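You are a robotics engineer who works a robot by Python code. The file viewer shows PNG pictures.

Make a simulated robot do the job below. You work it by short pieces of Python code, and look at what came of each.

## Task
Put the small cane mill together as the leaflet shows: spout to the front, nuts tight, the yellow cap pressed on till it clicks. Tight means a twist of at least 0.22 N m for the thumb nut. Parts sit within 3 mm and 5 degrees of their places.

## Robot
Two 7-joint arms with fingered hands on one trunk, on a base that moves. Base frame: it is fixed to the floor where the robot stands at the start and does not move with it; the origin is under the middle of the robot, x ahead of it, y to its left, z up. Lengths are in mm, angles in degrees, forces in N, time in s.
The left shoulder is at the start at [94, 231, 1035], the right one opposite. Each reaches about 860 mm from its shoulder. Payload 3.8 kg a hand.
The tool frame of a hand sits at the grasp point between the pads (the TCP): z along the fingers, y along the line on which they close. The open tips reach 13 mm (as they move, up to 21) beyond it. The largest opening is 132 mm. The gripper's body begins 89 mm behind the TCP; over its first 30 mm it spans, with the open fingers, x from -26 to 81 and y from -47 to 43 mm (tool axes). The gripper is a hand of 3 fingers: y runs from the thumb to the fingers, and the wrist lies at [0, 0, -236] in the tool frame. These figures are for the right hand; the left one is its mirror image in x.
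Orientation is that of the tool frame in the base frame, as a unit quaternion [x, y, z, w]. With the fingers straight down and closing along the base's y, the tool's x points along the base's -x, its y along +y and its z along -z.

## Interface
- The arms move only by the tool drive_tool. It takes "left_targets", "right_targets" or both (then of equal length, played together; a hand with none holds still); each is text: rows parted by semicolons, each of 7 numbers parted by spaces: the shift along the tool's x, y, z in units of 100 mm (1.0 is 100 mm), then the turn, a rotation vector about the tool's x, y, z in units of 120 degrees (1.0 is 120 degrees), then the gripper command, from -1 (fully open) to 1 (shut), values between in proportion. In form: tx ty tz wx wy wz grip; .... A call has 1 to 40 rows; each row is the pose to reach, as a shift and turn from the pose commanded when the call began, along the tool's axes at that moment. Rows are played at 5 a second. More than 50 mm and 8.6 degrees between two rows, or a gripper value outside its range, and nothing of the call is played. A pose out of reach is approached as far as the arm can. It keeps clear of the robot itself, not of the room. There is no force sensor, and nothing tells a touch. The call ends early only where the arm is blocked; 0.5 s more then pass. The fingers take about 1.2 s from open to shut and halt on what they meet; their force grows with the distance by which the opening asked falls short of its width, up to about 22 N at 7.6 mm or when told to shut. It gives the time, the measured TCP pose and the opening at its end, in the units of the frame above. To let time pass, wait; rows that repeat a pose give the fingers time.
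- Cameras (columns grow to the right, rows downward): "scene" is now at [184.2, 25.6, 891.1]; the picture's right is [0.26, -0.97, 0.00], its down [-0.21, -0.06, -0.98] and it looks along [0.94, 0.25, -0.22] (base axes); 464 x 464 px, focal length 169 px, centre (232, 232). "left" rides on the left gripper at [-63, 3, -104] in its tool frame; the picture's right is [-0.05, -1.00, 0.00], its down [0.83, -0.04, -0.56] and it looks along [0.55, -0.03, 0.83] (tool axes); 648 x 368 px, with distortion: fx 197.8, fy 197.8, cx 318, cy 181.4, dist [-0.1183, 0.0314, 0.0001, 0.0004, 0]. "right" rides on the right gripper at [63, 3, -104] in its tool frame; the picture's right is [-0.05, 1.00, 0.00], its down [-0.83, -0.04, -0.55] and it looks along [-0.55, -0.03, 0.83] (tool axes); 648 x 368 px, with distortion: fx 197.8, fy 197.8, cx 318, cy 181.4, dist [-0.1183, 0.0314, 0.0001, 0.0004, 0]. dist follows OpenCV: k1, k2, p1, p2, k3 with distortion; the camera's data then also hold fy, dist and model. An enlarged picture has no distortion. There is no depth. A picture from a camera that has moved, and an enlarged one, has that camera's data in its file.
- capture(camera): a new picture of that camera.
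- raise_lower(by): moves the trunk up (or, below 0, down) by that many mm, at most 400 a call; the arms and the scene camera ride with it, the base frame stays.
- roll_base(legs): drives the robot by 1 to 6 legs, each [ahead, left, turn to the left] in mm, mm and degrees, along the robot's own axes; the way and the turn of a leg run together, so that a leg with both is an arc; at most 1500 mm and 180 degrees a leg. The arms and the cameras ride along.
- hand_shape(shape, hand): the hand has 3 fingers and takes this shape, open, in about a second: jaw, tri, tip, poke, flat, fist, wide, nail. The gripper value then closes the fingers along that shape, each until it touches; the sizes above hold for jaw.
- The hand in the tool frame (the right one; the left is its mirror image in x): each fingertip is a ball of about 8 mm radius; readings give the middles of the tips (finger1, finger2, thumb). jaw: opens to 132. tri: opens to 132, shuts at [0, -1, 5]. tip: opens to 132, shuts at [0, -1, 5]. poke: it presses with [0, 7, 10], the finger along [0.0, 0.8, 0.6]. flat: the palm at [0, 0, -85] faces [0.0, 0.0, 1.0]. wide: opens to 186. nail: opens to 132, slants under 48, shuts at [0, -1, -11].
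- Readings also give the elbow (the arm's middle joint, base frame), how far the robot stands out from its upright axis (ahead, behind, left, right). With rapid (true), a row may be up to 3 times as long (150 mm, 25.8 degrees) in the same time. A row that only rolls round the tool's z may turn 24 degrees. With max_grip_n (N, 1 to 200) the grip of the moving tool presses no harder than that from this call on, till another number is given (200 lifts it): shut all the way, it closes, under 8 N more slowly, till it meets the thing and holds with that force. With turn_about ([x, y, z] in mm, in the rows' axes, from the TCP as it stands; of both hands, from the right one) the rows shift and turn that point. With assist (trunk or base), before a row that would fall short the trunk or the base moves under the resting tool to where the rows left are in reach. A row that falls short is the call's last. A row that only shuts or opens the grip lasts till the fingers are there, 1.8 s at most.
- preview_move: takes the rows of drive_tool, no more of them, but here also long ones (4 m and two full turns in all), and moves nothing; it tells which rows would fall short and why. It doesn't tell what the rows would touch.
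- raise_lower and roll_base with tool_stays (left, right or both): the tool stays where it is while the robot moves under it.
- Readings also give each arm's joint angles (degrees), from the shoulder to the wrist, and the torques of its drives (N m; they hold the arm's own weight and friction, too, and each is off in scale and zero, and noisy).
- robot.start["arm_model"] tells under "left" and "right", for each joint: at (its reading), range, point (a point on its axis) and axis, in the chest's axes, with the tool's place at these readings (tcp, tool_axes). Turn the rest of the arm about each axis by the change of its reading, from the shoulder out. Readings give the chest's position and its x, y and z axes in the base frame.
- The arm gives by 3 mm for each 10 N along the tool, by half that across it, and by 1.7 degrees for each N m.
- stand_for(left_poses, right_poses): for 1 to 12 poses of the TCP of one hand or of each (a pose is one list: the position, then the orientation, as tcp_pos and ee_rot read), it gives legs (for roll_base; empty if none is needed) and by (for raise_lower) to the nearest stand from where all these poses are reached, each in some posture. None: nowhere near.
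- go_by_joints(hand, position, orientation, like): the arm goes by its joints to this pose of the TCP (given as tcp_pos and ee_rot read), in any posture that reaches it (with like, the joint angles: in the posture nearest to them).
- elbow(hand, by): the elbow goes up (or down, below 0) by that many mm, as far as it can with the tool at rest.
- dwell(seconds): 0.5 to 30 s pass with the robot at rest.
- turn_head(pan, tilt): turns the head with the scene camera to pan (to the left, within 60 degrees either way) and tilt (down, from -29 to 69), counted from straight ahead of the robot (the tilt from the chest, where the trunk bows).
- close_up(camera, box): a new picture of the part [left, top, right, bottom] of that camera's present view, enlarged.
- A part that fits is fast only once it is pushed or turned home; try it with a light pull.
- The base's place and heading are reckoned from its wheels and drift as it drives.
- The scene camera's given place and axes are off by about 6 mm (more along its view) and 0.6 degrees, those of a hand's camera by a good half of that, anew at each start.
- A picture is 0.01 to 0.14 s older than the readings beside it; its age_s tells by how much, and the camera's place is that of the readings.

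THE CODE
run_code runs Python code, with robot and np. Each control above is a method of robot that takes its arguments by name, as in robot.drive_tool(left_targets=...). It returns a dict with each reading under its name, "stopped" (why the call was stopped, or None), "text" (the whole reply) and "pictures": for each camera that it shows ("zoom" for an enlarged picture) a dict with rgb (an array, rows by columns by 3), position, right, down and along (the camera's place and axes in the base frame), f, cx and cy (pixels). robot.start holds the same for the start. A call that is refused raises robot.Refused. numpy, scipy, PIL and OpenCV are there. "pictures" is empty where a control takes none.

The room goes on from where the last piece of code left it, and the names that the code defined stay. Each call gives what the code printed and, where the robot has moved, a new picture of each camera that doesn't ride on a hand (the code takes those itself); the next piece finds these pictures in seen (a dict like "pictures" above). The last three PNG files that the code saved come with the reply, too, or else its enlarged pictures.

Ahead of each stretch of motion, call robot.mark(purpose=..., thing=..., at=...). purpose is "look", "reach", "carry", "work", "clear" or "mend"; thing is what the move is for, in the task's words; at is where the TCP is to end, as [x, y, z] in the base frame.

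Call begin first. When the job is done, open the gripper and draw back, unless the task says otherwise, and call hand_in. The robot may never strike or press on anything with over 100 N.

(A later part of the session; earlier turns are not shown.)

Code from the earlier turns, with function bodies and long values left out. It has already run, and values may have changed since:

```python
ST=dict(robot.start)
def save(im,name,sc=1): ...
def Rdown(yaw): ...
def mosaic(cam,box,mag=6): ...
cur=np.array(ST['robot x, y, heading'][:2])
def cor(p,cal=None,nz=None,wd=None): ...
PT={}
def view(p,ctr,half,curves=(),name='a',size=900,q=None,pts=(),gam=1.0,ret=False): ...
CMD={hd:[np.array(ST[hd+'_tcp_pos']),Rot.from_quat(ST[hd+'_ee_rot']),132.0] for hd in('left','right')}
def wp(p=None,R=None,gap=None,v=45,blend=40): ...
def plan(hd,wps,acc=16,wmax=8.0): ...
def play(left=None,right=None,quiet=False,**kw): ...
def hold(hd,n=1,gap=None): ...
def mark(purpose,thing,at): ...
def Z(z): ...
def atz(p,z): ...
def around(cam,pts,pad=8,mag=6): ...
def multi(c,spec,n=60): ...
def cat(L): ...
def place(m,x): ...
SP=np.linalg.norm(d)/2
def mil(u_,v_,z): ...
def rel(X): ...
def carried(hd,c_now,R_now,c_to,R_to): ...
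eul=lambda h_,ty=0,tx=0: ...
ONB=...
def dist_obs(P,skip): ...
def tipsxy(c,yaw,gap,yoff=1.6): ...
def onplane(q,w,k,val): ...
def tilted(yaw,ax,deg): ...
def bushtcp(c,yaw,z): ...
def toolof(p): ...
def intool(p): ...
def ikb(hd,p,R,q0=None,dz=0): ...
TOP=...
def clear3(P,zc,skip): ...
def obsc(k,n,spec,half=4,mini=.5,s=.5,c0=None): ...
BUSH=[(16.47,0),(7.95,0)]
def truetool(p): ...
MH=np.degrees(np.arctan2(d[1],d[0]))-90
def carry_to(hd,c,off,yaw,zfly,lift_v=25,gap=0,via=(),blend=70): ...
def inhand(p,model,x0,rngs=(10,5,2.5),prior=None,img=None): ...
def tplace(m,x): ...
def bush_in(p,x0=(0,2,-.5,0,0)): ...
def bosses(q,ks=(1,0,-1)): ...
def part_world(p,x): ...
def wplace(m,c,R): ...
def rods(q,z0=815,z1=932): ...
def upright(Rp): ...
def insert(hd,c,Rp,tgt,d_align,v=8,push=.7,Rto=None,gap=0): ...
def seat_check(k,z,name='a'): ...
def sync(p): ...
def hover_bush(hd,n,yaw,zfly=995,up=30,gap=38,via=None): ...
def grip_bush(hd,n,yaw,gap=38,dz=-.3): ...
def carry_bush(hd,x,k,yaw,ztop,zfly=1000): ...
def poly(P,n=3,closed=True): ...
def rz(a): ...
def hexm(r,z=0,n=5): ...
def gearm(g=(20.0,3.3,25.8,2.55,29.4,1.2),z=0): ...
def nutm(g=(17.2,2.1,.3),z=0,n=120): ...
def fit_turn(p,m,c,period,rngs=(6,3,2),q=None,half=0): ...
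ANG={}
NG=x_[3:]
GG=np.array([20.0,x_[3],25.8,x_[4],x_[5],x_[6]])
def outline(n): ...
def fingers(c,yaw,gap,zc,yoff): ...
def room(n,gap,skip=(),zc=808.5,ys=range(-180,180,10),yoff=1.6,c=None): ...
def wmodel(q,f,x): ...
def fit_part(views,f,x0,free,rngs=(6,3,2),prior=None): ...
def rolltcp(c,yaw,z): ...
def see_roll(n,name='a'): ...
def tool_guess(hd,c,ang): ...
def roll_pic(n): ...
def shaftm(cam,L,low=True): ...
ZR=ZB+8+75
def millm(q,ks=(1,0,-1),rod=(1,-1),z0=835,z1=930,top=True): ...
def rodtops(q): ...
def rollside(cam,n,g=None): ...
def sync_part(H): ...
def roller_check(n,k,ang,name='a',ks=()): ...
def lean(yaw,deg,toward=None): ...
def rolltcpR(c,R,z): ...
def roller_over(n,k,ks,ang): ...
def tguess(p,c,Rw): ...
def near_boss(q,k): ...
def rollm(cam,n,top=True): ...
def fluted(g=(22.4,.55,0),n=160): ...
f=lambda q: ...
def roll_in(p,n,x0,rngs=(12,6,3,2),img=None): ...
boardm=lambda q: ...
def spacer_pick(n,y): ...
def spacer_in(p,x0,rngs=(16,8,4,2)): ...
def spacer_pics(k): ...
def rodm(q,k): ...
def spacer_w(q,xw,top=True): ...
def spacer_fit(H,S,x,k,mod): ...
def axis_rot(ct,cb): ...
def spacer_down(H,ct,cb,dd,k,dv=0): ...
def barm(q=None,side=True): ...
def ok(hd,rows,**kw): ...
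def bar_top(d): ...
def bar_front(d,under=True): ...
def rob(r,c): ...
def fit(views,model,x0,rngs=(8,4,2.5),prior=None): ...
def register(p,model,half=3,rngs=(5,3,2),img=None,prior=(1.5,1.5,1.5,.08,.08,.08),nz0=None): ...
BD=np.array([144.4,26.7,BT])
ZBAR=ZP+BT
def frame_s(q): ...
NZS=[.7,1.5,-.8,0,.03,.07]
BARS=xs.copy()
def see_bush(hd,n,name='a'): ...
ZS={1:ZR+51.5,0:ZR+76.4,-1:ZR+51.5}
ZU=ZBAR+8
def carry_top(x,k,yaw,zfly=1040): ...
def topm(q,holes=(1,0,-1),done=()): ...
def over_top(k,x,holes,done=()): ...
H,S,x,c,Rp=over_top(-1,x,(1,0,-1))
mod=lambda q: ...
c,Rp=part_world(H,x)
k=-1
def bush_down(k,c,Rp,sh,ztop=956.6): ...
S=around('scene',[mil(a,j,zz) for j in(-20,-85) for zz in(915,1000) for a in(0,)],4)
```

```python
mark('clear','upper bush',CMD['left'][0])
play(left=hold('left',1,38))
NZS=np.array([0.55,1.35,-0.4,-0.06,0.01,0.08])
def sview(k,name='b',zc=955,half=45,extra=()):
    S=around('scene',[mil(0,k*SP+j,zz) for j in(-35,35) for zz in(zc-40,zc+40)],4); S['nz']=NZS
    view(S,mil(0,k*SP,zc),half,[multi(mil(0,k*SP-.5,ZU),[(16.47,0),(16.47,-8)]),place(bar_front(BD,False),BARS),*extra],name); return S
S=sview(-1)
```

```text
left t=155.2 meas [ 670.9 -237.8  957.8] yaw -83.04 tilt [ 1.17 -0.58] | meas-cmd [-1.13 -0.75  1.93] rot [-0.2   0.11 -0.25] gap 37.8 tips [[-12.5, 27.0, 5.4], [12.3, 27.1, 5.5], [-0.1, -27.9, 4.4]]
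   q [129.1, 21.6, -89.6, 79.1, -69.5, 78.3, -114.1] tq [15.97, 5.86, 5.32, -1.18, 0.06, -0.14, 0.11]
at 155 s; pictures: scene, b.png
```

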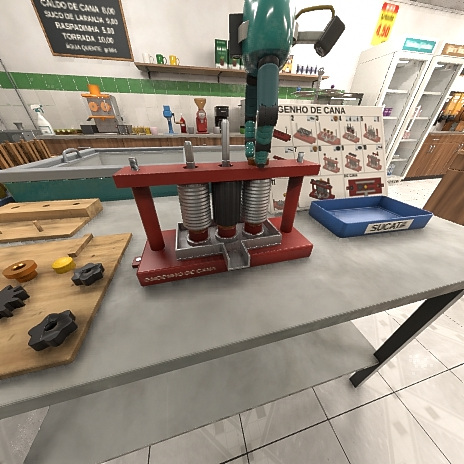

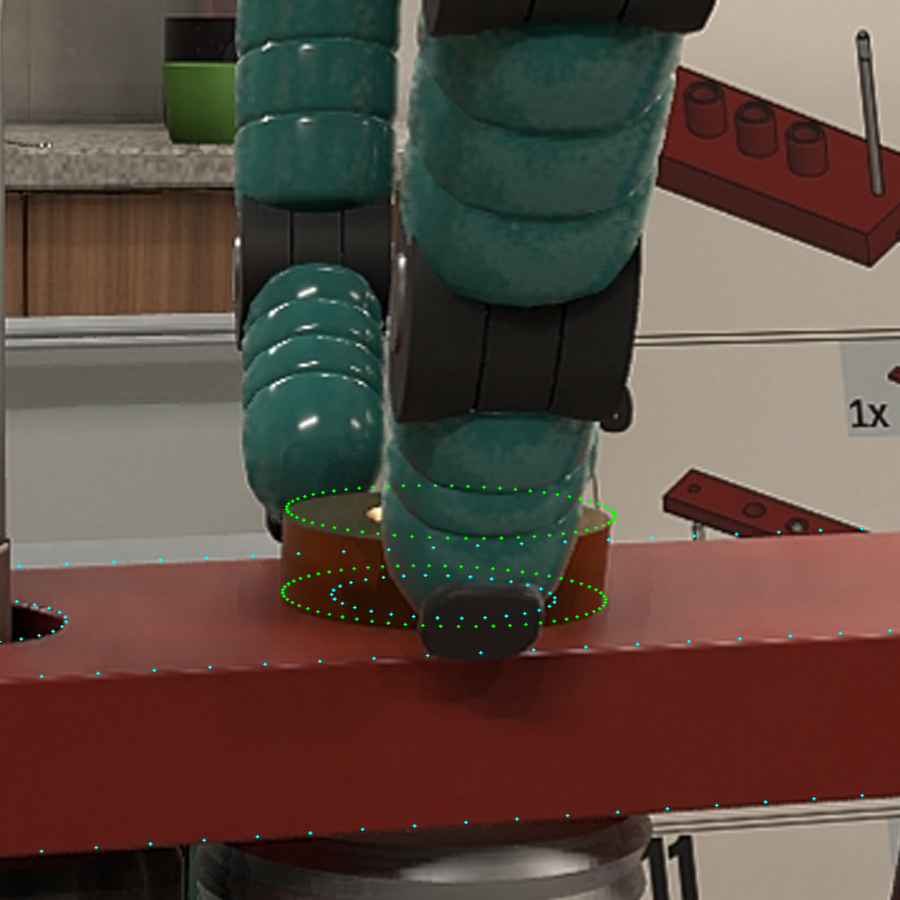

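```python
for g in (35,38): room('bE',g,zc=PT['bE'][2]+2-5,ys=range(-180,180,5))
room('bA',38,zc=PT['bA'][2]+2-5)
print(TOP,{k:(v[1]) for k,v in ONB.items()})
S=around('scene',[PT[n]+[a,b,0] for n in('bA','bE','n1','n2','g1','crank') for a in(-25,25) for b in(-25,25)]+[PT['hand']],4); S['nz']=NZS
cur=[multi(PT[n],BUSH) for n in('bA','bE')]+[outline(n) for n in('n1','n2','g2','g3','cap')]
view(S,PT['g3'],170,cur,'a',size=1300)
```

```text
bE without () -180:-10 -175:-11 -170:-10 -165:-5 -160:-1 -155:1 -150:0 -145:-1 -140:-1 -135:-1 -130:-1 -125:0 -120:1 -115:0 -110:0 -105:0 -100:0 -95:-1 -90:-2 -85:-2 -80:-2 -75:-1 -70:0 -65:2 -60:2 -55:3 -50:2 -45:-1 -40:-5 -35:-9 -30:-11 -25:-10 -20:-9 -15:-11 -10:-11 -5:-10 0:-11 5:-10 10:-9 15:-10 20:-11 25:-9 30:-5 35:-1 40:1 45:0 50:1 55:-0 60:-2 65:-2 70:-2 75:-2 80:-1 85:1 90:1 95:1 100:0 105:1 110:-1 115:-2 120:-2 125:-2 130:-1 135:-0 140:2 145:2 150:-1 155:-6 160:-10 165:-11 170:-10 175:-10
bE without () -180:-10 -175:-11 -170:-10 -165:-5 -160:-1 -155:-0 -150:-1 -145:-2 -140:-2 -135:-2 -130:-1 -125:-0 -120:1 -115:-0 -110:-1 -105:-1 -100:-0 -95:-2 -90:-2 -85:-2 -80:-2 -75:-1 -70:0 -65:0 -60:1 -55:2 -50:2 -45:-1 -40:-5 -35:-9 -30:-12 -25:-10 -20:-10 -15:-10 -10:-11 -5:-10 0:-11 5:-10 10:-10 15:-10 20:-11 25:-9 30:-5 35:-1 40:-0 45:-0 50:-0 55:-0 60:-1 65:-2 70:-2 75:-2 80:-1 85:0 90:-0 95:-0 100:-0 105:-0 110:-1 115:-2 120:-2 125:-2 130:-1 135:0 140:1 145:1 150:-1 155:-6 160:-10 165:-11 170:-10 175:-9
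bA without () -180:15 -170:10 -160:6 -150:2 -140:-1 -130:-0 -120:-2 -110:-2 -100:-1 -90:-1 -80:-0 -70:-2 -60:-2 -50:-1 -40:0 -30:1 -20:5 -10:9 0:14 10:18 20:18 30:13 40:8 50:4 60:0 70:-1 80:-1 90:-2 100:-2 110:0 120:0 130:3 140:7 150:11 160:16 170:20
Traceback (most recent call last):
  File "code93", line 3, in <module>
    print(TOP,{k:(v[1]) for k,v in ONB.items()})
                  ~^^^
TypeError: 'NoneType' object is not subscriptable
at 155 s; pictures: none, as the robot has not moved
```

```python
print(TOP,ONB)
S=around('scene',[PT[n]+[a,b,0] for n in('bA','bE','n1','n2','g1','crank') for a in(-25,25) for b in(-25,25)]+[PT['hand']],4); S['nz']=NZS
cur=[multi(PT[n],BUSH) for n in('bA','bE')]+[outline(n) for n in('n1','n2','g2','g3','cap')]
view(S,PT['g3'],170,cur,'a',size=1300)
import matplotlib
```

```text
{'bA': 813, 'bB': 813, 'bC': 813, 'bD': 813, 'bE': 813, 'bF': 813, 'n1': 808.3, 'n2': 808.3, 'cap': 807, 'g1': 804.5, 'g2': 804.5, 'g3': 804.5, 'crank': 817, 'hand': 876, 'bar': 817, 'arm': 817} {'bA': (array([396.87, 132.97, 813.77]), 16.5), 'bE': (array([529.05, 104.45, 813.76]), 16.5), 'n1': (array([462.74, -28.4 , 808.69]), 20.5), 'n2': (array([541.13,   3.64, 808.7 ]), 20.5), 'cap': (array([554.93,  68.66, 809.  ]), 13), 'g1': (array([392.88, 223.02, 804.77]), 30), 'g2': (array([448.22, 155.44, 804.78]), 30), 'g3': (array([477.26,  81.36, 804.78]), 30), 'crank': (array([471.77, 261.2 , 816.51]), 15), 'hand': (array([510.81, 158.23, 874.5 ]), 13), 'arm': None}
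Traceback (most recent call last):
  File "code94", line 5, in <module>
    import matplotlib
ModuleNotFoundError: No module named 'matplotlib'
at 155 s; pictures: a.png
```

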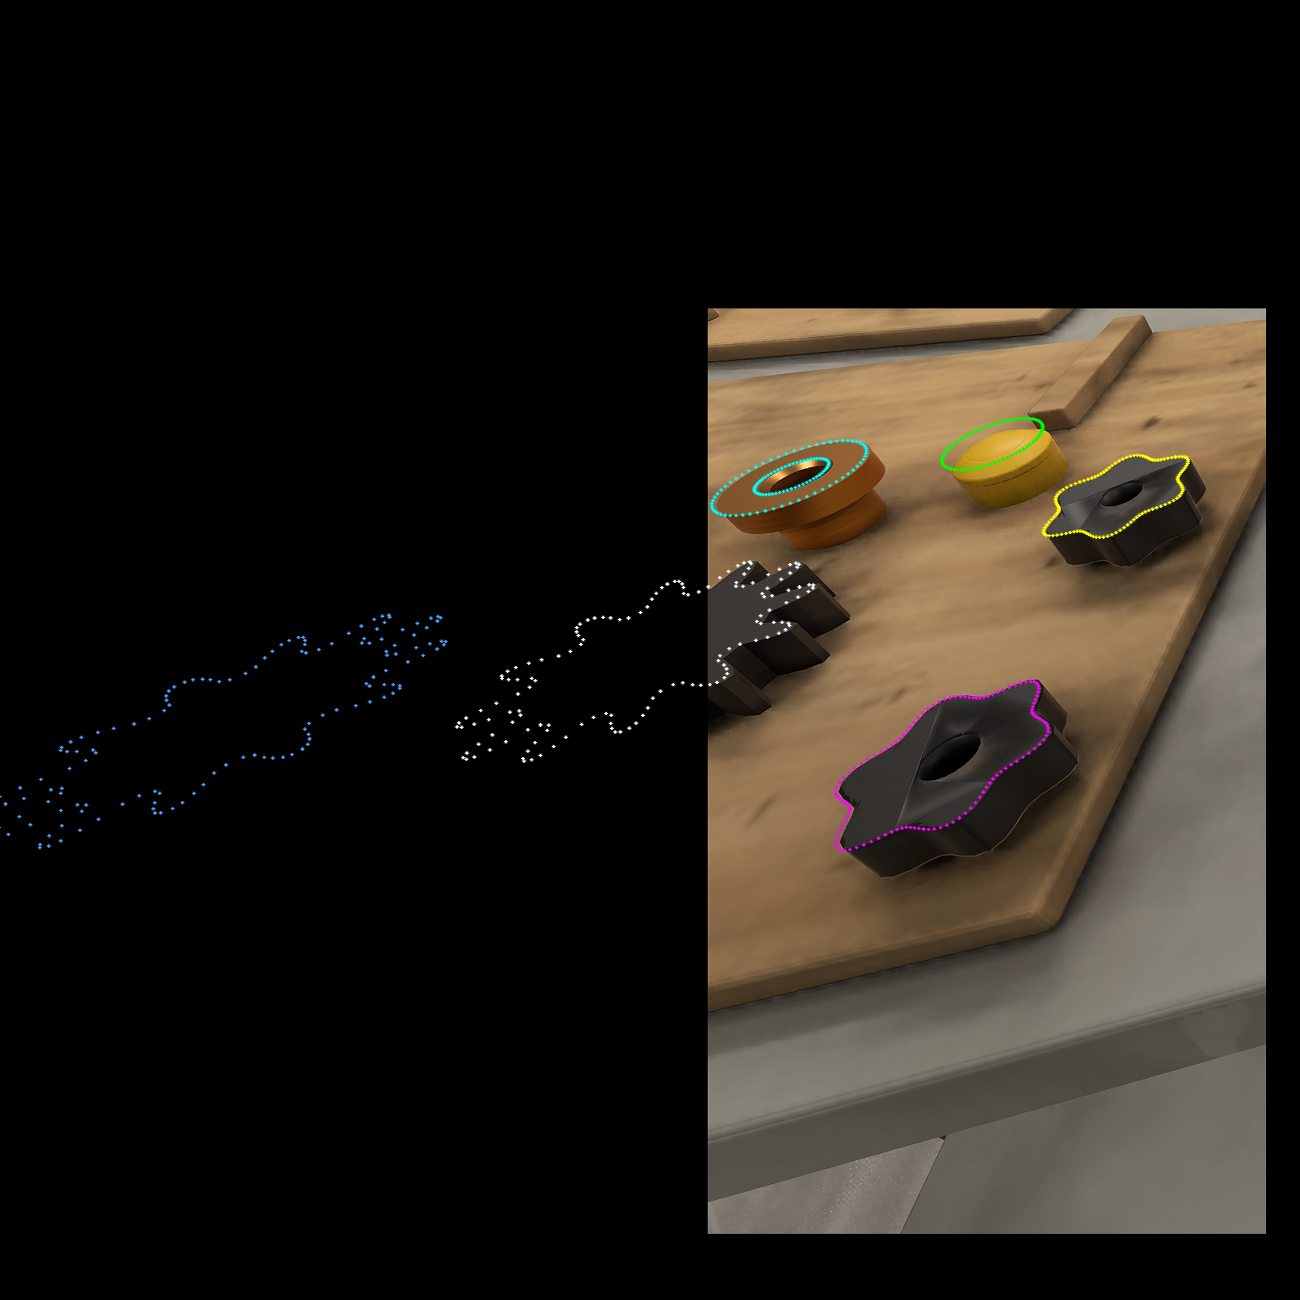

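```python
yE=MH-55
p0=CMD['left'][0]; g=bushtcp(PT['bE'],yE,PT['bE'][2]+2)
mark('reach','upper bush',g)
rows=plan('left',[wp(p0+Z(45),CMD['left'][1],38,v=30,blend=10),wp(atz(p0,1036),None,None,blend=30),wp(mil(-2,150,1030),None,None,blend=80),wp(atz(g,930),yE,36,blend=50),wp(atz(g,850),yE,36,v=35)])
rows+=rows[-1:]
print(len(rows),[np.round(rel(r[0])) for r in rows]); ok('left',rows); play(left=rows)
H=see_bush('left','bE')
```

```text
16 [array([ -1., -52., 968.]), array([ -1., -52., 995.]), array([  -1.,  -50., 1029.]), array([  -1.,   -8., 1035.]), array([  -1.,   36., 1033.]), array([  -2.,   80., 1032.]), array([  -2.,  124., 1026.]), array([  -3.,  167., 1014.]), array([ -4., 207., 996.]), array([ -5., 245., 974.]), array([ -6., 283., 951.]), array([ -7., 311., 923.]), array([ -7., 319., 890.]), array([ -7., 319., 862.]), array([ -7., 319., 850.]), array([ -7., 319., 850.])]
left t=158.7 meas [525.4 101.6 850.9] yaw -32.99 tilt [ 0.08 -0.14] | meas-cmd [-0.69 -2.52  0.9 ] rot [-0.14 -0.08 -0.17] gap 37.8 tips [[-12.3, 25.5, 5.2], [11.9, 27.2, 5.1], [-0.1, -27.9, 4.4]]
   q [114.2, 77.0, -105.7, 116.9, -85.1, 64.1, -85.2] tq [11.63, 2.64, 5.37, 0.48, 0.03, -0.21, 0.15]
register left [-0.15 -0.27  1.14  0.    0.    0.  ] inl 0.86
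sync left [-0.44 -1.05  0.32] [-0.13 -0.16 -0.15] -> [-0.01 -0.    0.02]
at 159 s; pictures: scene, a.png
```

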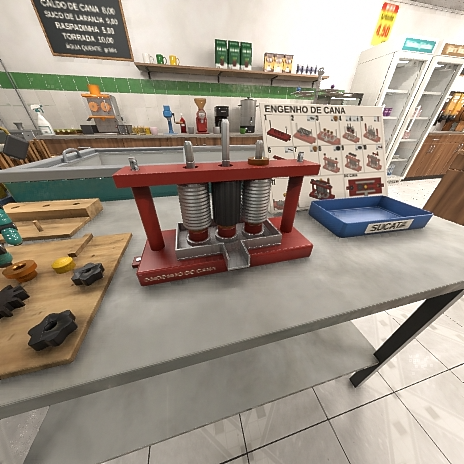

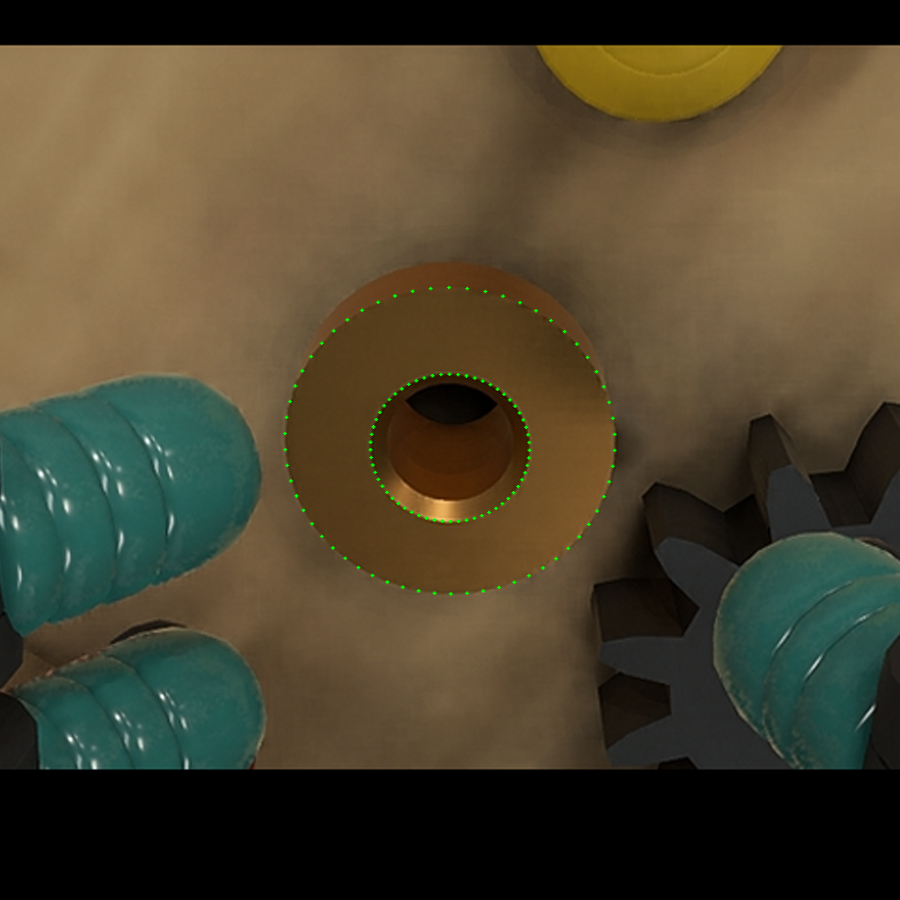

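```python
x=grip_bush('left','bE',yE,gap=34.5,dz=2.0)
```

```text
left t=160.6 meas [525.8 103.9 813.2] yaw -32.88 tilt [ 0.22 -0.06] | meas-cmd [-0.29 -0.22 -1.23] rot [-0.06 -0.22 -0.06] gap 25.4 tips [[-12.9, 20.1, 4.9], [12.1, 18.9, 5.1], [0.0, -20.3, 3.8]]
   q [109.8, 74.6, -106.6, 115.0, -89.0, 60.5, -84.2] tq [12.18, 2.73, 5.23, 0.25, 0.05, -0.17, 0.15]
bush in tool [-0.12  0.75  0.91  0.91  1.04] 0.73 0.14
at 161 s; pictures: scene, a.png
```

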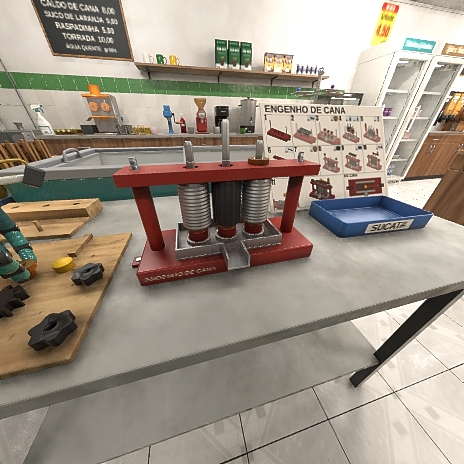

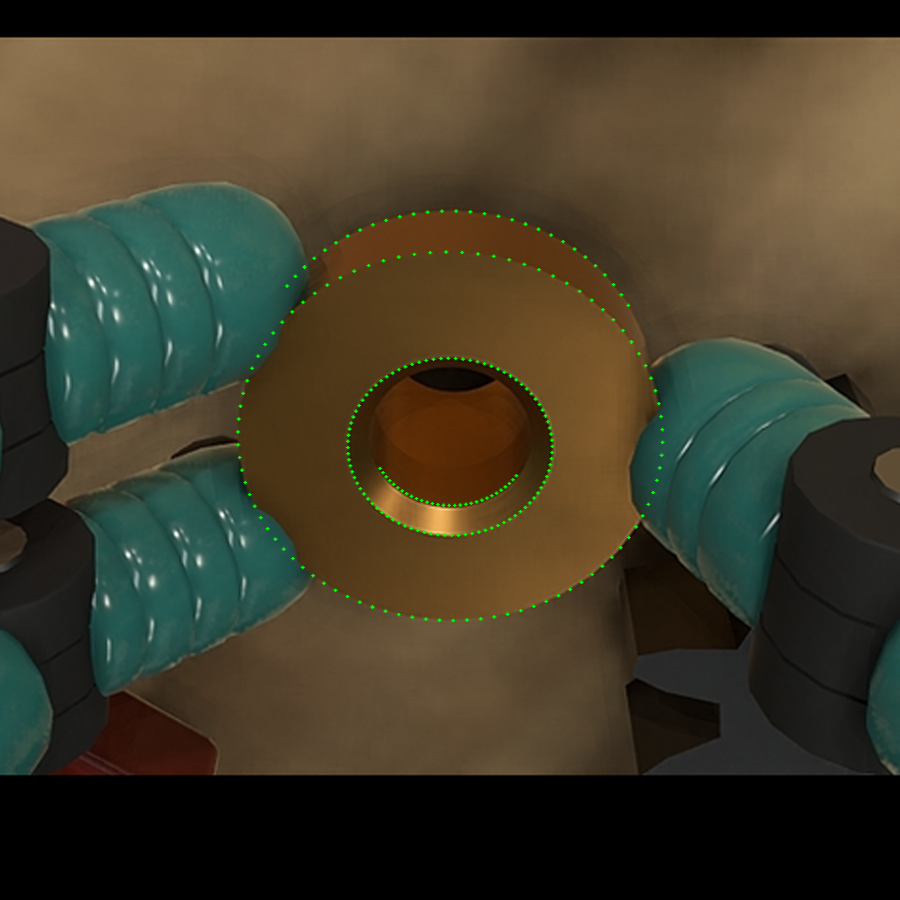

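```python
ONB.pop('bE',None)
def over_top(k,x,holes,done=(),zprior=.3):
    P=CMD['left'][0]
    H=around('left',[mil(a,k*SP+b,ZBAR) for a in(-30,30) for b in(-75,75)]+[P+[a,b,0] for a in(-20,20) for b in(-20,20)],4,4)
    x,m,q=bush_in(H,x); mod=lambda q:topm(q,holes,done); register(H,mod,half=5,prior=(2,2,zprior,.06,.06,.1))
    c,Rp=part_world(H,x); print('bush bottom',rel(c+Rp.apply([0,0,-23])),'top',rel(c))
    S=around('scene',[mil(a,j,zz) for j in(135,-135) for zz in(820,1035) for a in(0,)],4)
    register(S,lambda q:cat([frame_s(q),place(bar_front(BD,False),BARS)]),half=0,rngs=(6,3,2),prior=(1,1,1,.06,.06,.06),nz0=NZS)
    view(H,mil(0,k*SP,ZBAR+30),70,[mod(cor(H)),wplace(multi([0,0,0],BUSH),c,Rp)],'a',gam=.7)
    view(S,mil(0,k*SP,ZS[k]),45,[wplace(multi([0,0,0],[(16.47,0),(16.47,-8),(11,-21.5),(10,-23)]),c,Rp),multi(mil(0,k*SP,ZS[k]),[(3.5,0),(5.85,-(ZS[k]-ZR-26))]),place(bar_front(BD,False),BARS)],'b')
    return H,S,x,c,Rp
rows=carry_top(x,0,MH-75); mark('carry','upper bush',mil(0,0,956.6)); print(len(rows),[np.round(rel(r[0])) for r in rows]); ok('left',rows); play(left=rows)
H,S,x,c,Rp=over_top(0,x,(0,),(-1,))
```

```text
16 [array([ -7., 319., 826.]), array([ -7., 319., 850.]), array([ -7., 319., 886.]), array([ -7., 319., 928.]), array([ -7., 319., 971.]), array([  -7.,  310., 1011.]), array([  -6.,  277., 1036.]), array([  -6.,  235., 1040.]), array([  -5.,  193., 1040.]), array([  -4.,  151., 1040.]), array([  -3.,  108., 1040.]), array([  -2.,   66., 1040.]), array([  -1.,   27., 1040.]), array([  -1.,    2., 1039.]), array([  -1.,   -0., 1027.]), array([  -1.,   -0., 1027.])]
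left t=164.2 meas [ 651.  -191.  1026.3] yaw -52.82 tilt [-0.1   0.05] | meas-cmd [-1.63 -2.   -1.13] rot [ 0.05  0.1  -0.  ] gap 25.3 tips [[-12.9, 20.1, 4.9], [12.1, 18.9, 5.1], [0.4, -19.8, 2.8]]
   q [135.7, 31.2, -89.5, 84.1, -62.0, 83.3, -87.2] tq [15.29, 5.83, 5.72, -1.7, 0.04, -0.15, 0.07]
bush in tool [-0.28  1.24  0.45  1.14  1.56] 0.7 0.13
register left [ 1.06  0.22 -0.27  0.   -0.01  0.02] inl 0.5
bush bottom [  -0.95   -1.31 1004.47] top [  -0.37   -1.84 1027.46]
register scene [ 0.4   1.32 -0.11 -0.13 -0.    0.11] inl 0.45
at 164 s; pictures: scene, a.png, b.png
```

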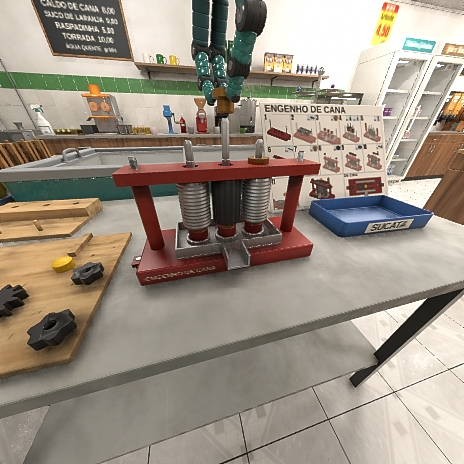

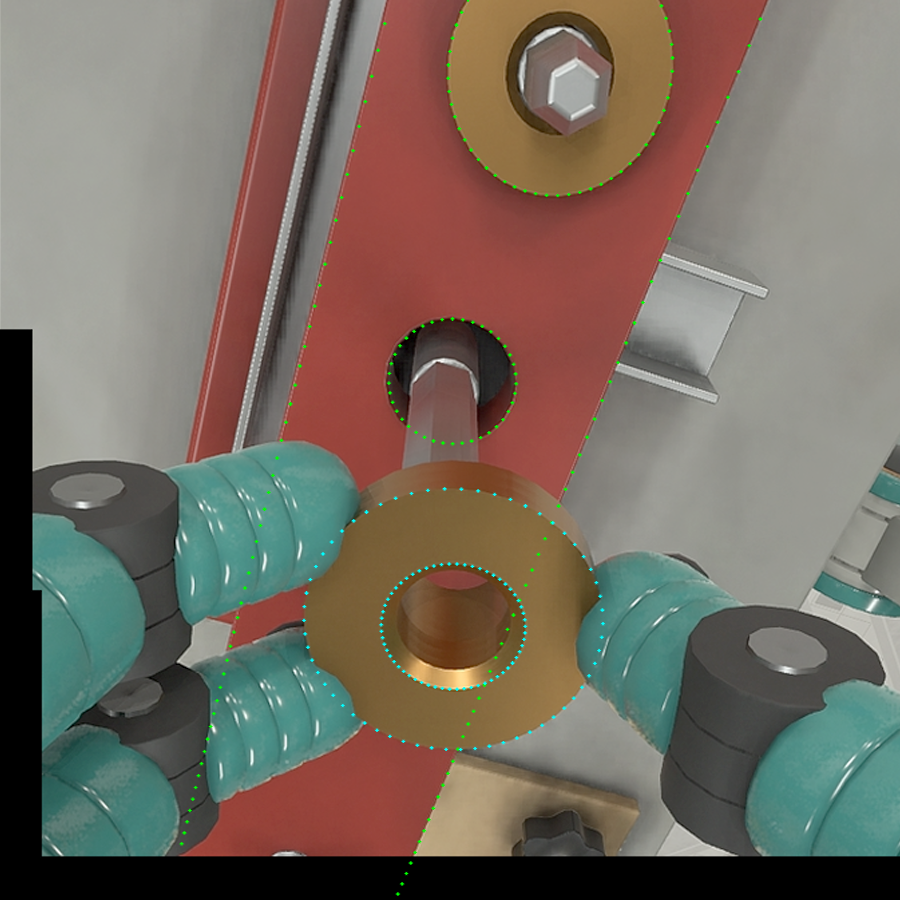

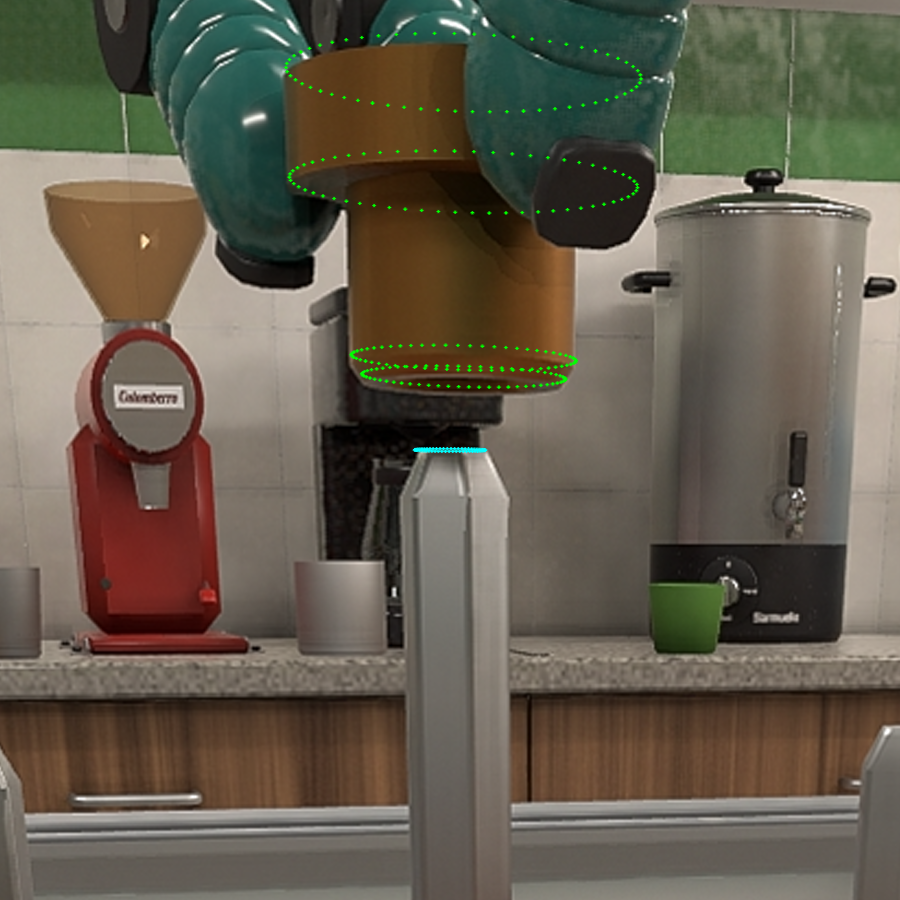

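```python
H['nz'][2]-=.8; c,Rp=part_world(H,x); sync(H)
bush_down(0,c,Rp,mil(1.6,-0.8,0),ztop=955.6)
S=sview(0)
```

```text
sync left [-0.13 -2.02 -0.33] [ 0.12 -0.02  0.05] -> [ 0.04 -0.   -0.02]
8
left t=166.3 meas [ 652.7 -189.1  955.8] yaw -52.73 tilt [ 1.69 -0.97] | meas-cmd [ 0.37  0.53 -0.22] rot [-0.34  0.13  0.11] gap 25.3 tips [[-12.9, 20.1, 4.9], [12.0, 18.1, 3.5], [0.4, -19.8, 2.8]]
   q [129.3, 30.9, -93.2, 90.0, -69.2, 73.8, -83.6] tq [15.14, 4.71, 5.42, -2.17, -0.32, -0.22, 0.07]
at 166 s; pictures: scene, b.png
```

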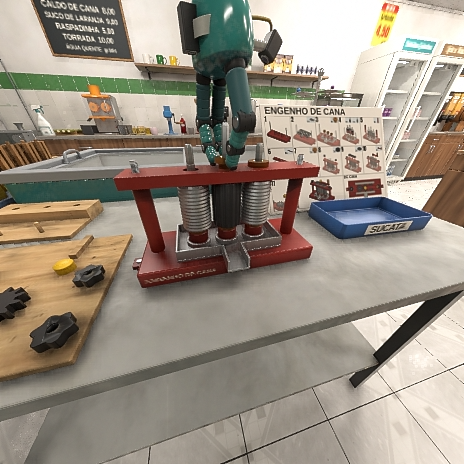

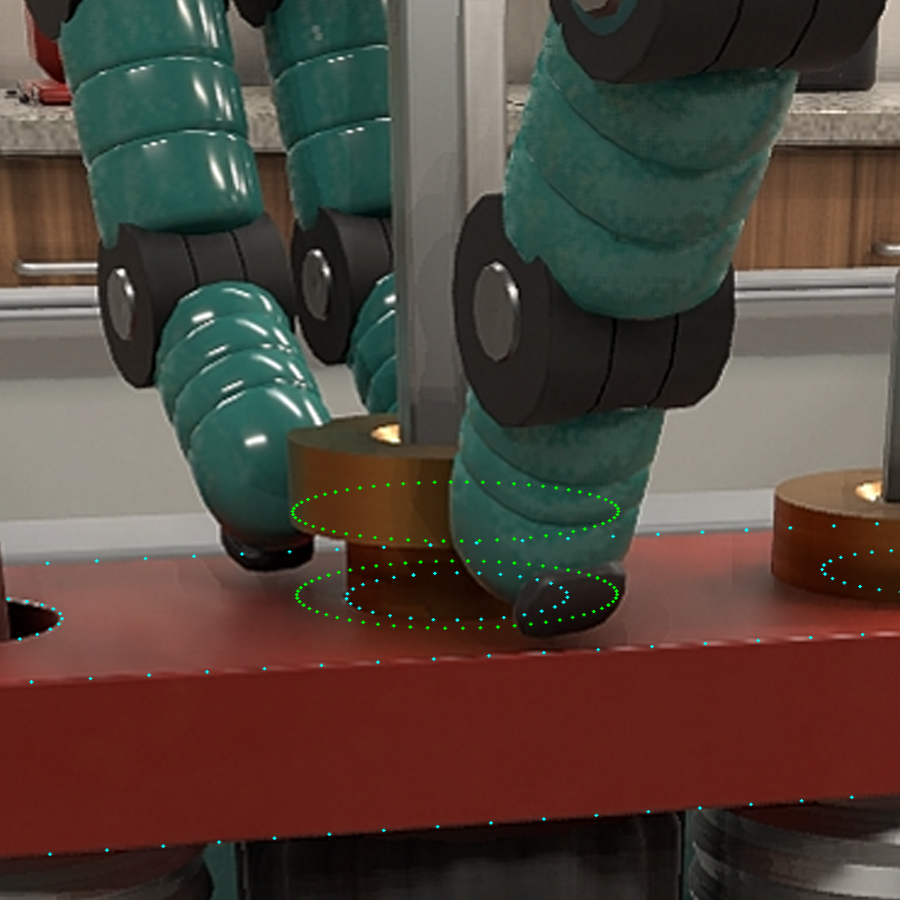

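```python
mark('clear','upper bush',CMD['left'][0])
play(left=hold('left',1,38))
S=sview(0)
```

```text
left t=167.4 meas [ 652.6 -190.1  956.6] yaw -52.73 tilt [ 1.85 -0.92] | meas-cmd [ 0.27 -0.47  0.58] rot [-0.28 -0.02  0.11] gap 39.0 tips [[-11.9, 26.8, 5.3], [12.4, 26.2, 5.2], [-0.4, -27.8, 4.7]]
   q [129.3, 30.8, -93.2, 89.9, -69.3, 73.8, -83.6] tq [15.58, 4.85, 5.59, -1.09, 0.1, -0.13, 0.1]
at 167 s; pictures: scene, b.png
```

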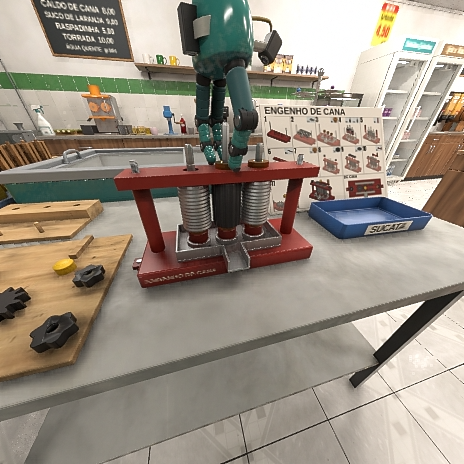

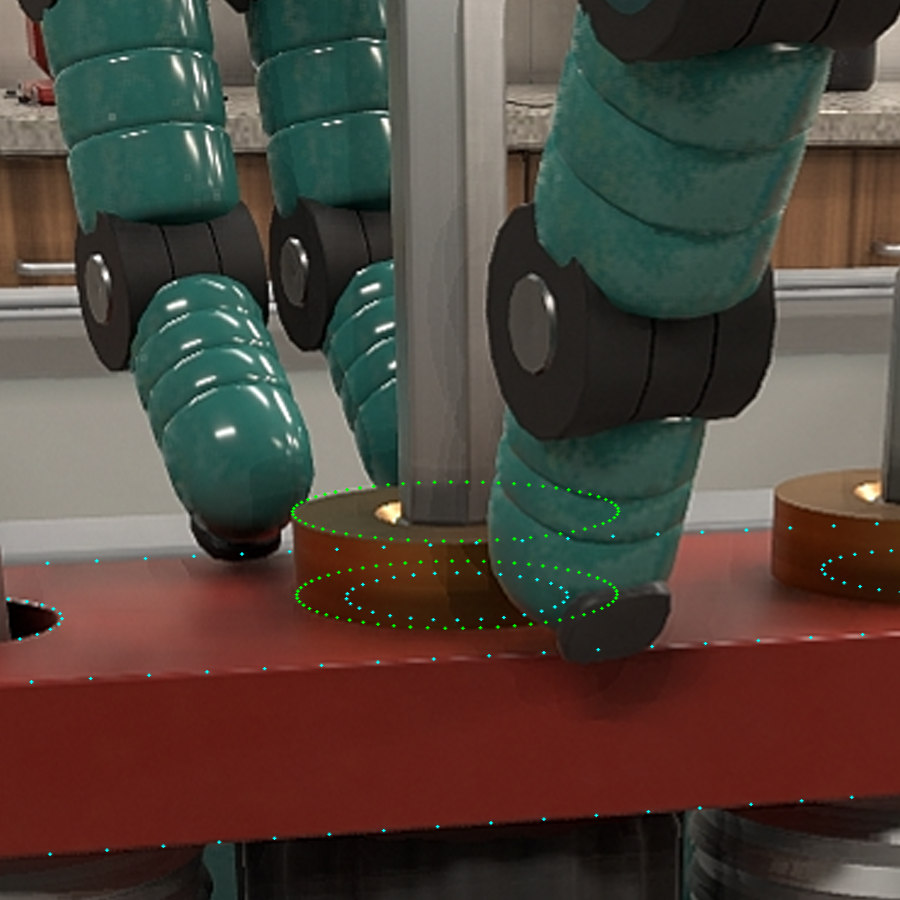

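```python
yA=MH-5
p0=CMD['left'][0]; g=bushtcp(PT['bA'],yA,PT['bA'][2]+2)
mark('reach','upper bush',g)
rows=plan('left',[wp(atz(p0,1000),CMD['left'][1],38,v=35,blend=10),wp(atz(p0,1034),None,None,blend=22),wp(mil(-45,160,1025),None,None,blend=80),wp(atz(g,925),yA,38,blend=55),wp(atz(g,850),yA,38,v=35)])
rows+=rows[-1:]
print(len(rows),[np.round(rel(r[0])) for r in rows]); ok('left',rows); play(left=rows)
H=see_bush('left','bA')
```

```text
17 [array([ -1.,  -1., 968.]), array([ -1.,  -1., 994.]), array([  -2.,    4., 1030.]), array([ -13.,   43., 1032.]), array([ -24.,   84., 1029.]), array([ -36.,  125., 1025.]), array([ -47.,  165., 1017.]), array([ -59.,  204., 1005.]), array([-71., 243., 990.]), array([-83., 280., 974.]), array([-94., 318., 958.]), array([-106.,  356.,  942.]), array([-116.,  386.,  919.]), array([-118.,  395.,  888.]), array([-118.,  395.,  862.]), array([-118.,  395.,  850.]), array([-118.,  395.,  850.])]
left t=171.6 meas [395.1 132.9 851.6] yaw 17.02 tilt [ 0.24 -0.08] | meas-cmd [0.42 0.68 1.6 ] rot [-0.08 -0.24 -0.16] gap 39.1 tips [[-11.9, 26.8, 5.3], [12.4, 26.2, 5.2], [-0.4, -27.8, 4.7]]
   q [120.3, 100.5, -119.2, 136.5, -93.7, 62.5, -38.5] tq [7.53, -0.51, 4.6, 0.77, 0.17, -0.02, 0.07]
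register left [-0. -0.  0.  0.  0. -0.] inl 0.85
sync left [0.57 3.09 0.56] [-0.2  -0.11 -0.14] -> [ 0.03  0.02 -0.08]
at 172 s; pictures: scene, a.png
```

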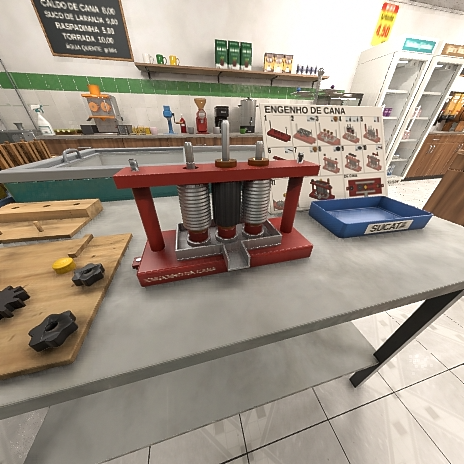

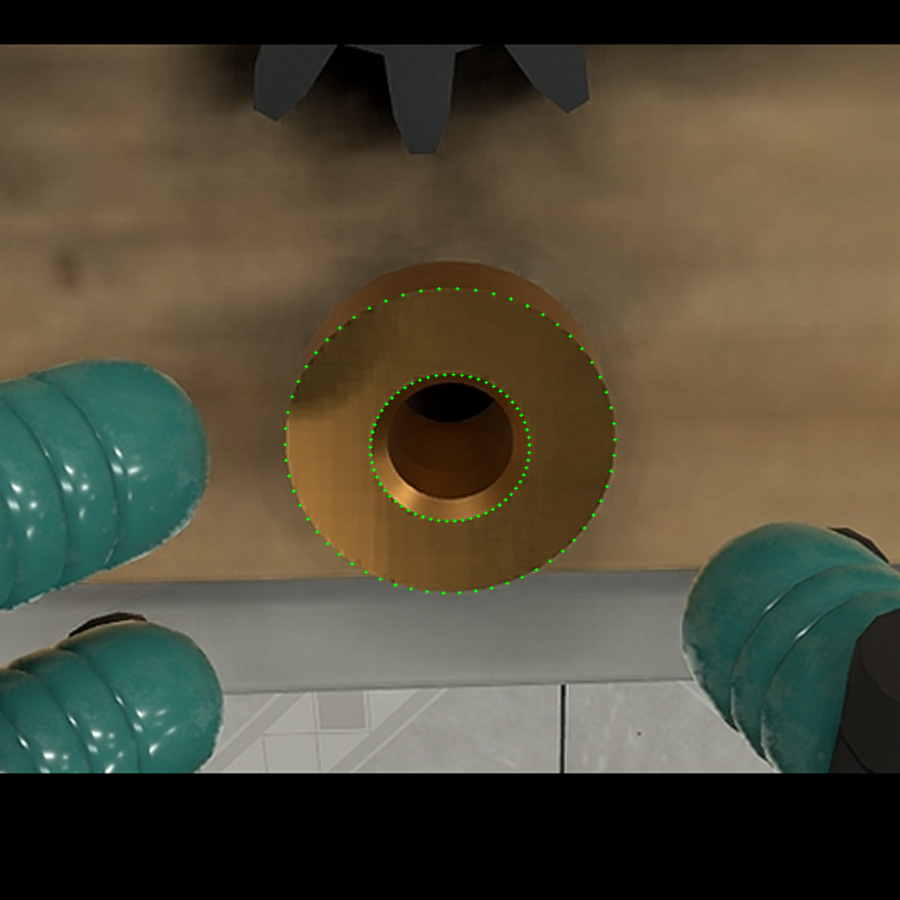

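```python
x=grip_bush('left','bA',yA,gap=38,dz=2.0)
assert 22.5<ST['left_finger_gap']<27.5 and abs(x[3])<4 and abs(x[4])<4
ONB.pop('bA',None)
p0=CMD['left'][0]; yaw=MH-70; t=mil(0,SP,ZS[1]+6+23)-Rdown(yaw).apply(x[:3])
rows=plan('left',[wp(p0+Z(25),CMD['left'][1],0,v=25,blend=10),wp(atz(p0,930),None,0,blend=60),wp(mil(-25,170,1014),None,0,blend=60),wp(atz(t,1014),yaw,0,blend=15),wp(t,yaw,0,v=30)]); rows+=rows[-1:]
mark('carry','upper bush',mil(0,SP,956.6)); print(len(rows),[np.round(rel(r[0])) for r in rows]); ok('left',rows); play(left=rows)
H,S,x,c,Rp=over_top(1,x,(1,),(0,))
```

```text
left t=173.8 meas [394.5 130.6 814.4] yaw 17.02 tilt [ 0.24 -0.08] | meas-cmd [-0.18 -1.62 -0.02] rot [-0.08 -0.24 -0.16] gap 26.1 tips [[-12.4, 20.3, 4.7], [12.2, 20.6, 4.5], [-0.2, -21.5, 4.1]]
   q [114.5, 96.3, -120.6, 135.1, -99.9, 56.9, -34.6] tq [7.71, 0.57, 4.27, 1.42, 0.06, -0.19, 0.12]
bush in tool [0.84 0.65 1.68 0.59 0.25] 0.7 0.16
15 [array([-118.,  395.,  826.]), array([-118.,  395.,  850.]), array([-118.,  395.,  887.]), array([-113.,  382.,  926.]), array([-99., 349., 947.]), array([-84., 311., 961.]), array([-68., 274., 975.]), array([-53., 237., 989.]), array([ -38.,  199., 1002.]), array([ -25.,  160., 1011.]), array([ -14.,  119., 1014.]), array([  -6.,   80., 1014.]), array([  -1.,   54., 1014.]), array([  -0.,   51., 1004.]), array([  -0.,   51., 1004.])]
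left t=177.1 meas [ 634.7 -144.2 1005.5] yaw -47.80 tilt [ 0.21 -0.09] | meas-cmd [ 0.84 -2.39  1.19] rot [-0.09 -0.21  0.02] gap 24.9 tips [[-11.6, 19.0, 4.3], [11.9, 19.2, 5.8], [0.0, -20.0, 2.9]]
   q [134.3, 39.2, -93.9, 93.5, -63.1, 78.2, -83.2] tq [15.07, 4.37, 5.63, -2.0, 0.07, -0.2, 0.12]
bush in tool [0.87 1.16 1.3  1.56 0.91] 0.72 0.14
register left [-0.84  1.31  0.04  0.   -0.01 -0.05] inl 0.32
bush bottom [  0.85  50.28 981.47] top [   1.51   50.2  1004.46]
register scene [ 0.15  1.22  0.03 -0.11  0.03  0.08] inl 0.46
at 177 s; pictures: scene, a.png, b.png
```

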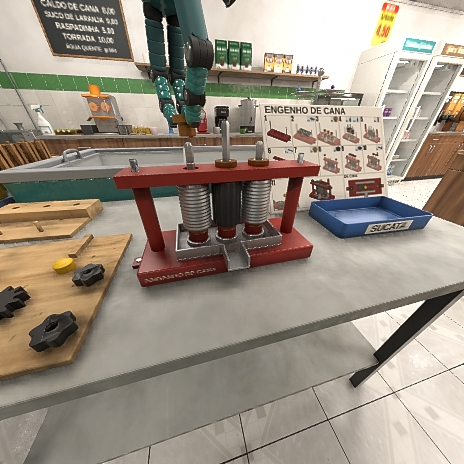

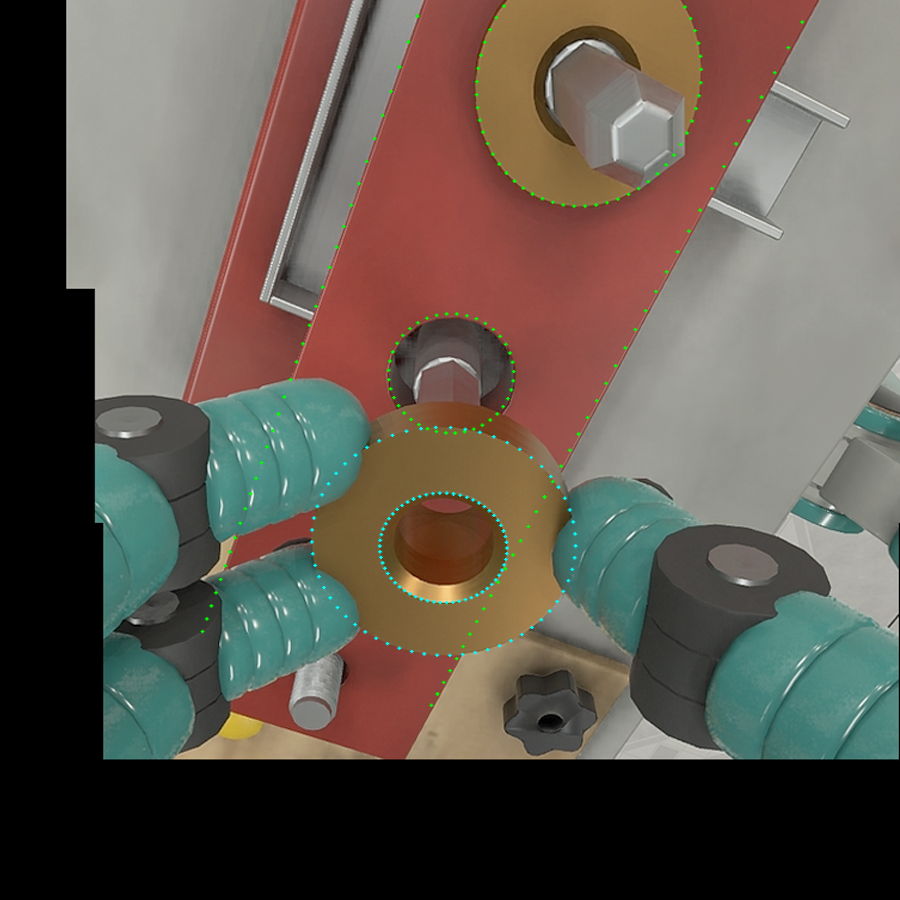

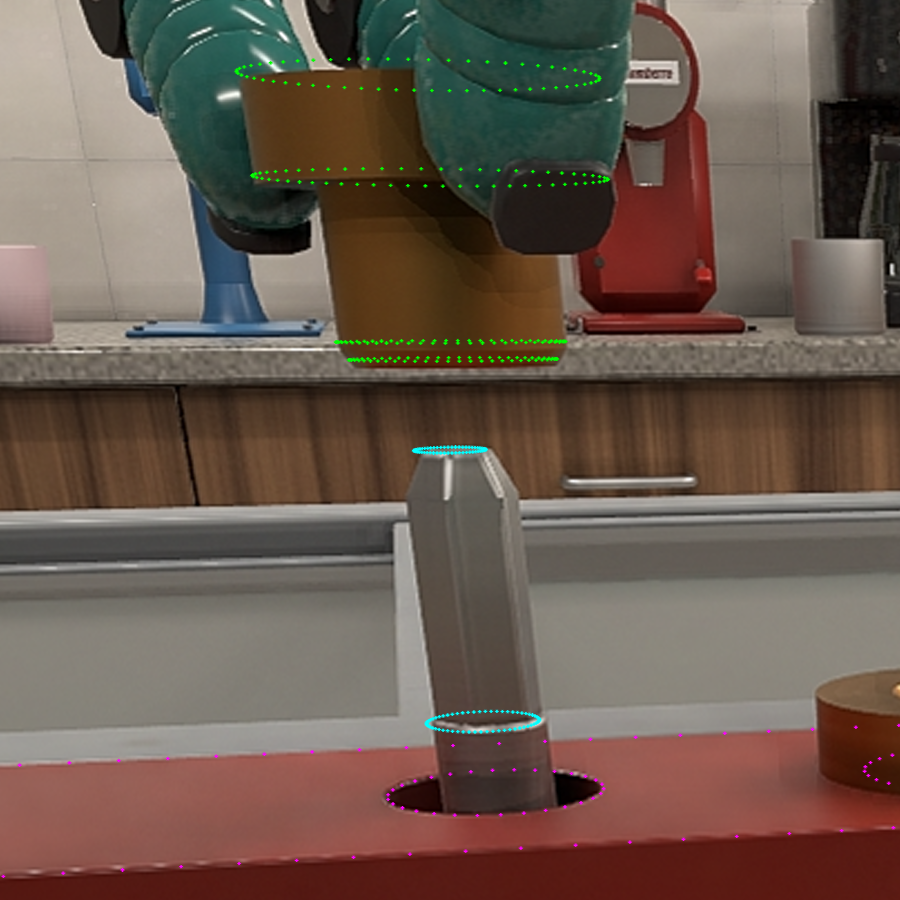

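```python
H['nz'][2]-=.6; c,Rp=part_world(H,x); sync(H)
bush_down(1,c,Rp,mil(0.6,51.2,0),ztop=955.2)
S=sview(1)
```

```text
sync left [ 1.61 -1.2   0.84] [-0.06 -0.18 -0.14] -> [-0.   -0.01  0.01]
7
left t=179.0 meas [ 632.1 -143.6  956.6] yaw -47.91 tilt [1.69 0.13] | meas-cmd [-1.55 -0.96  0.12] rot [-0.29 -0.09 -0.09] gap 25.0 tips [[-11.6, 19.0, 4.3], [11.9, 19.2, 5.8], [0.0, -20.0, 2.9]]
   q [131.1, 38.6, -97.2, 97.9, -68.6, 71.5, -79.7] tq [14.43, 3.87, 5.32, -1.46, 0.23, -0.07, 0.05]
at 179 s; pictures: scene, b.png
```

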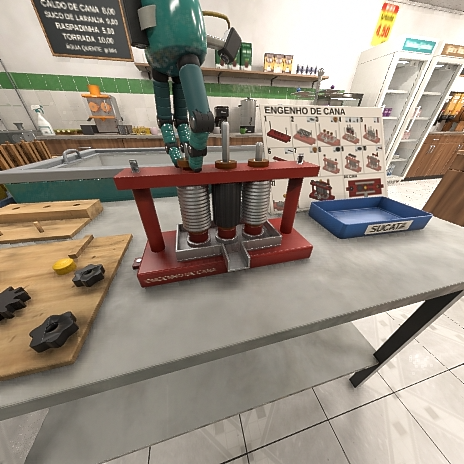

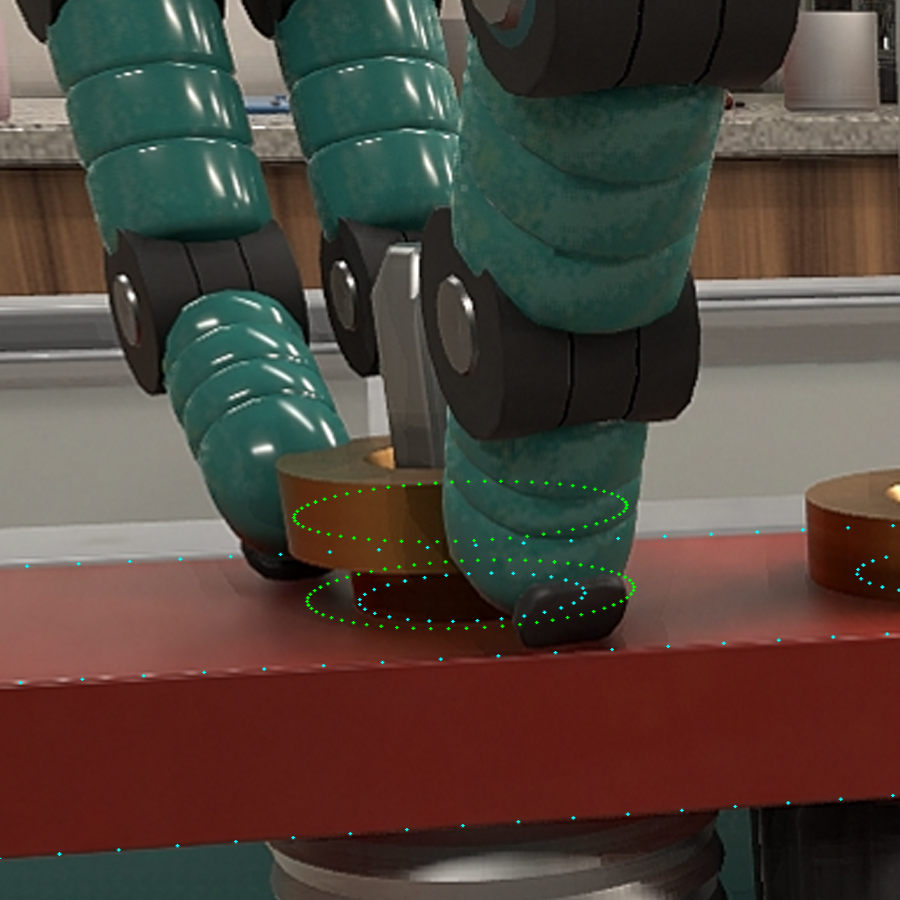

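```python
mark('clear','upper bush',CMD['left'][0])
play(left=hold('left',1,42))
S=sview(1)
L=mosaic('scene',[262,108,385,200],6); save(L['rgb'],'c',2)
```

```text
left t=180.5 meas [ 632.  -143.6  956.6] yaw -47.92 tilt [1.84 0.19] | meas-cmd [-1.65 -0.96  0.12] rot [-0.23 -0.24 -0.09] gap 42.1 tips [[-12.5, 29.3, 6.5], [11.4, 29.4, 5.3], [0.0, -30.6, 4.2]]
   q [131.1, 38.7, -97.2, 97.9, -68.6, 71.5, -79.7] tq [15.03, 4.14, 5.57, -1.21, 0.04, -0.13, 0.06]
at 181 s; pictures: scene, b.png, c.png
```

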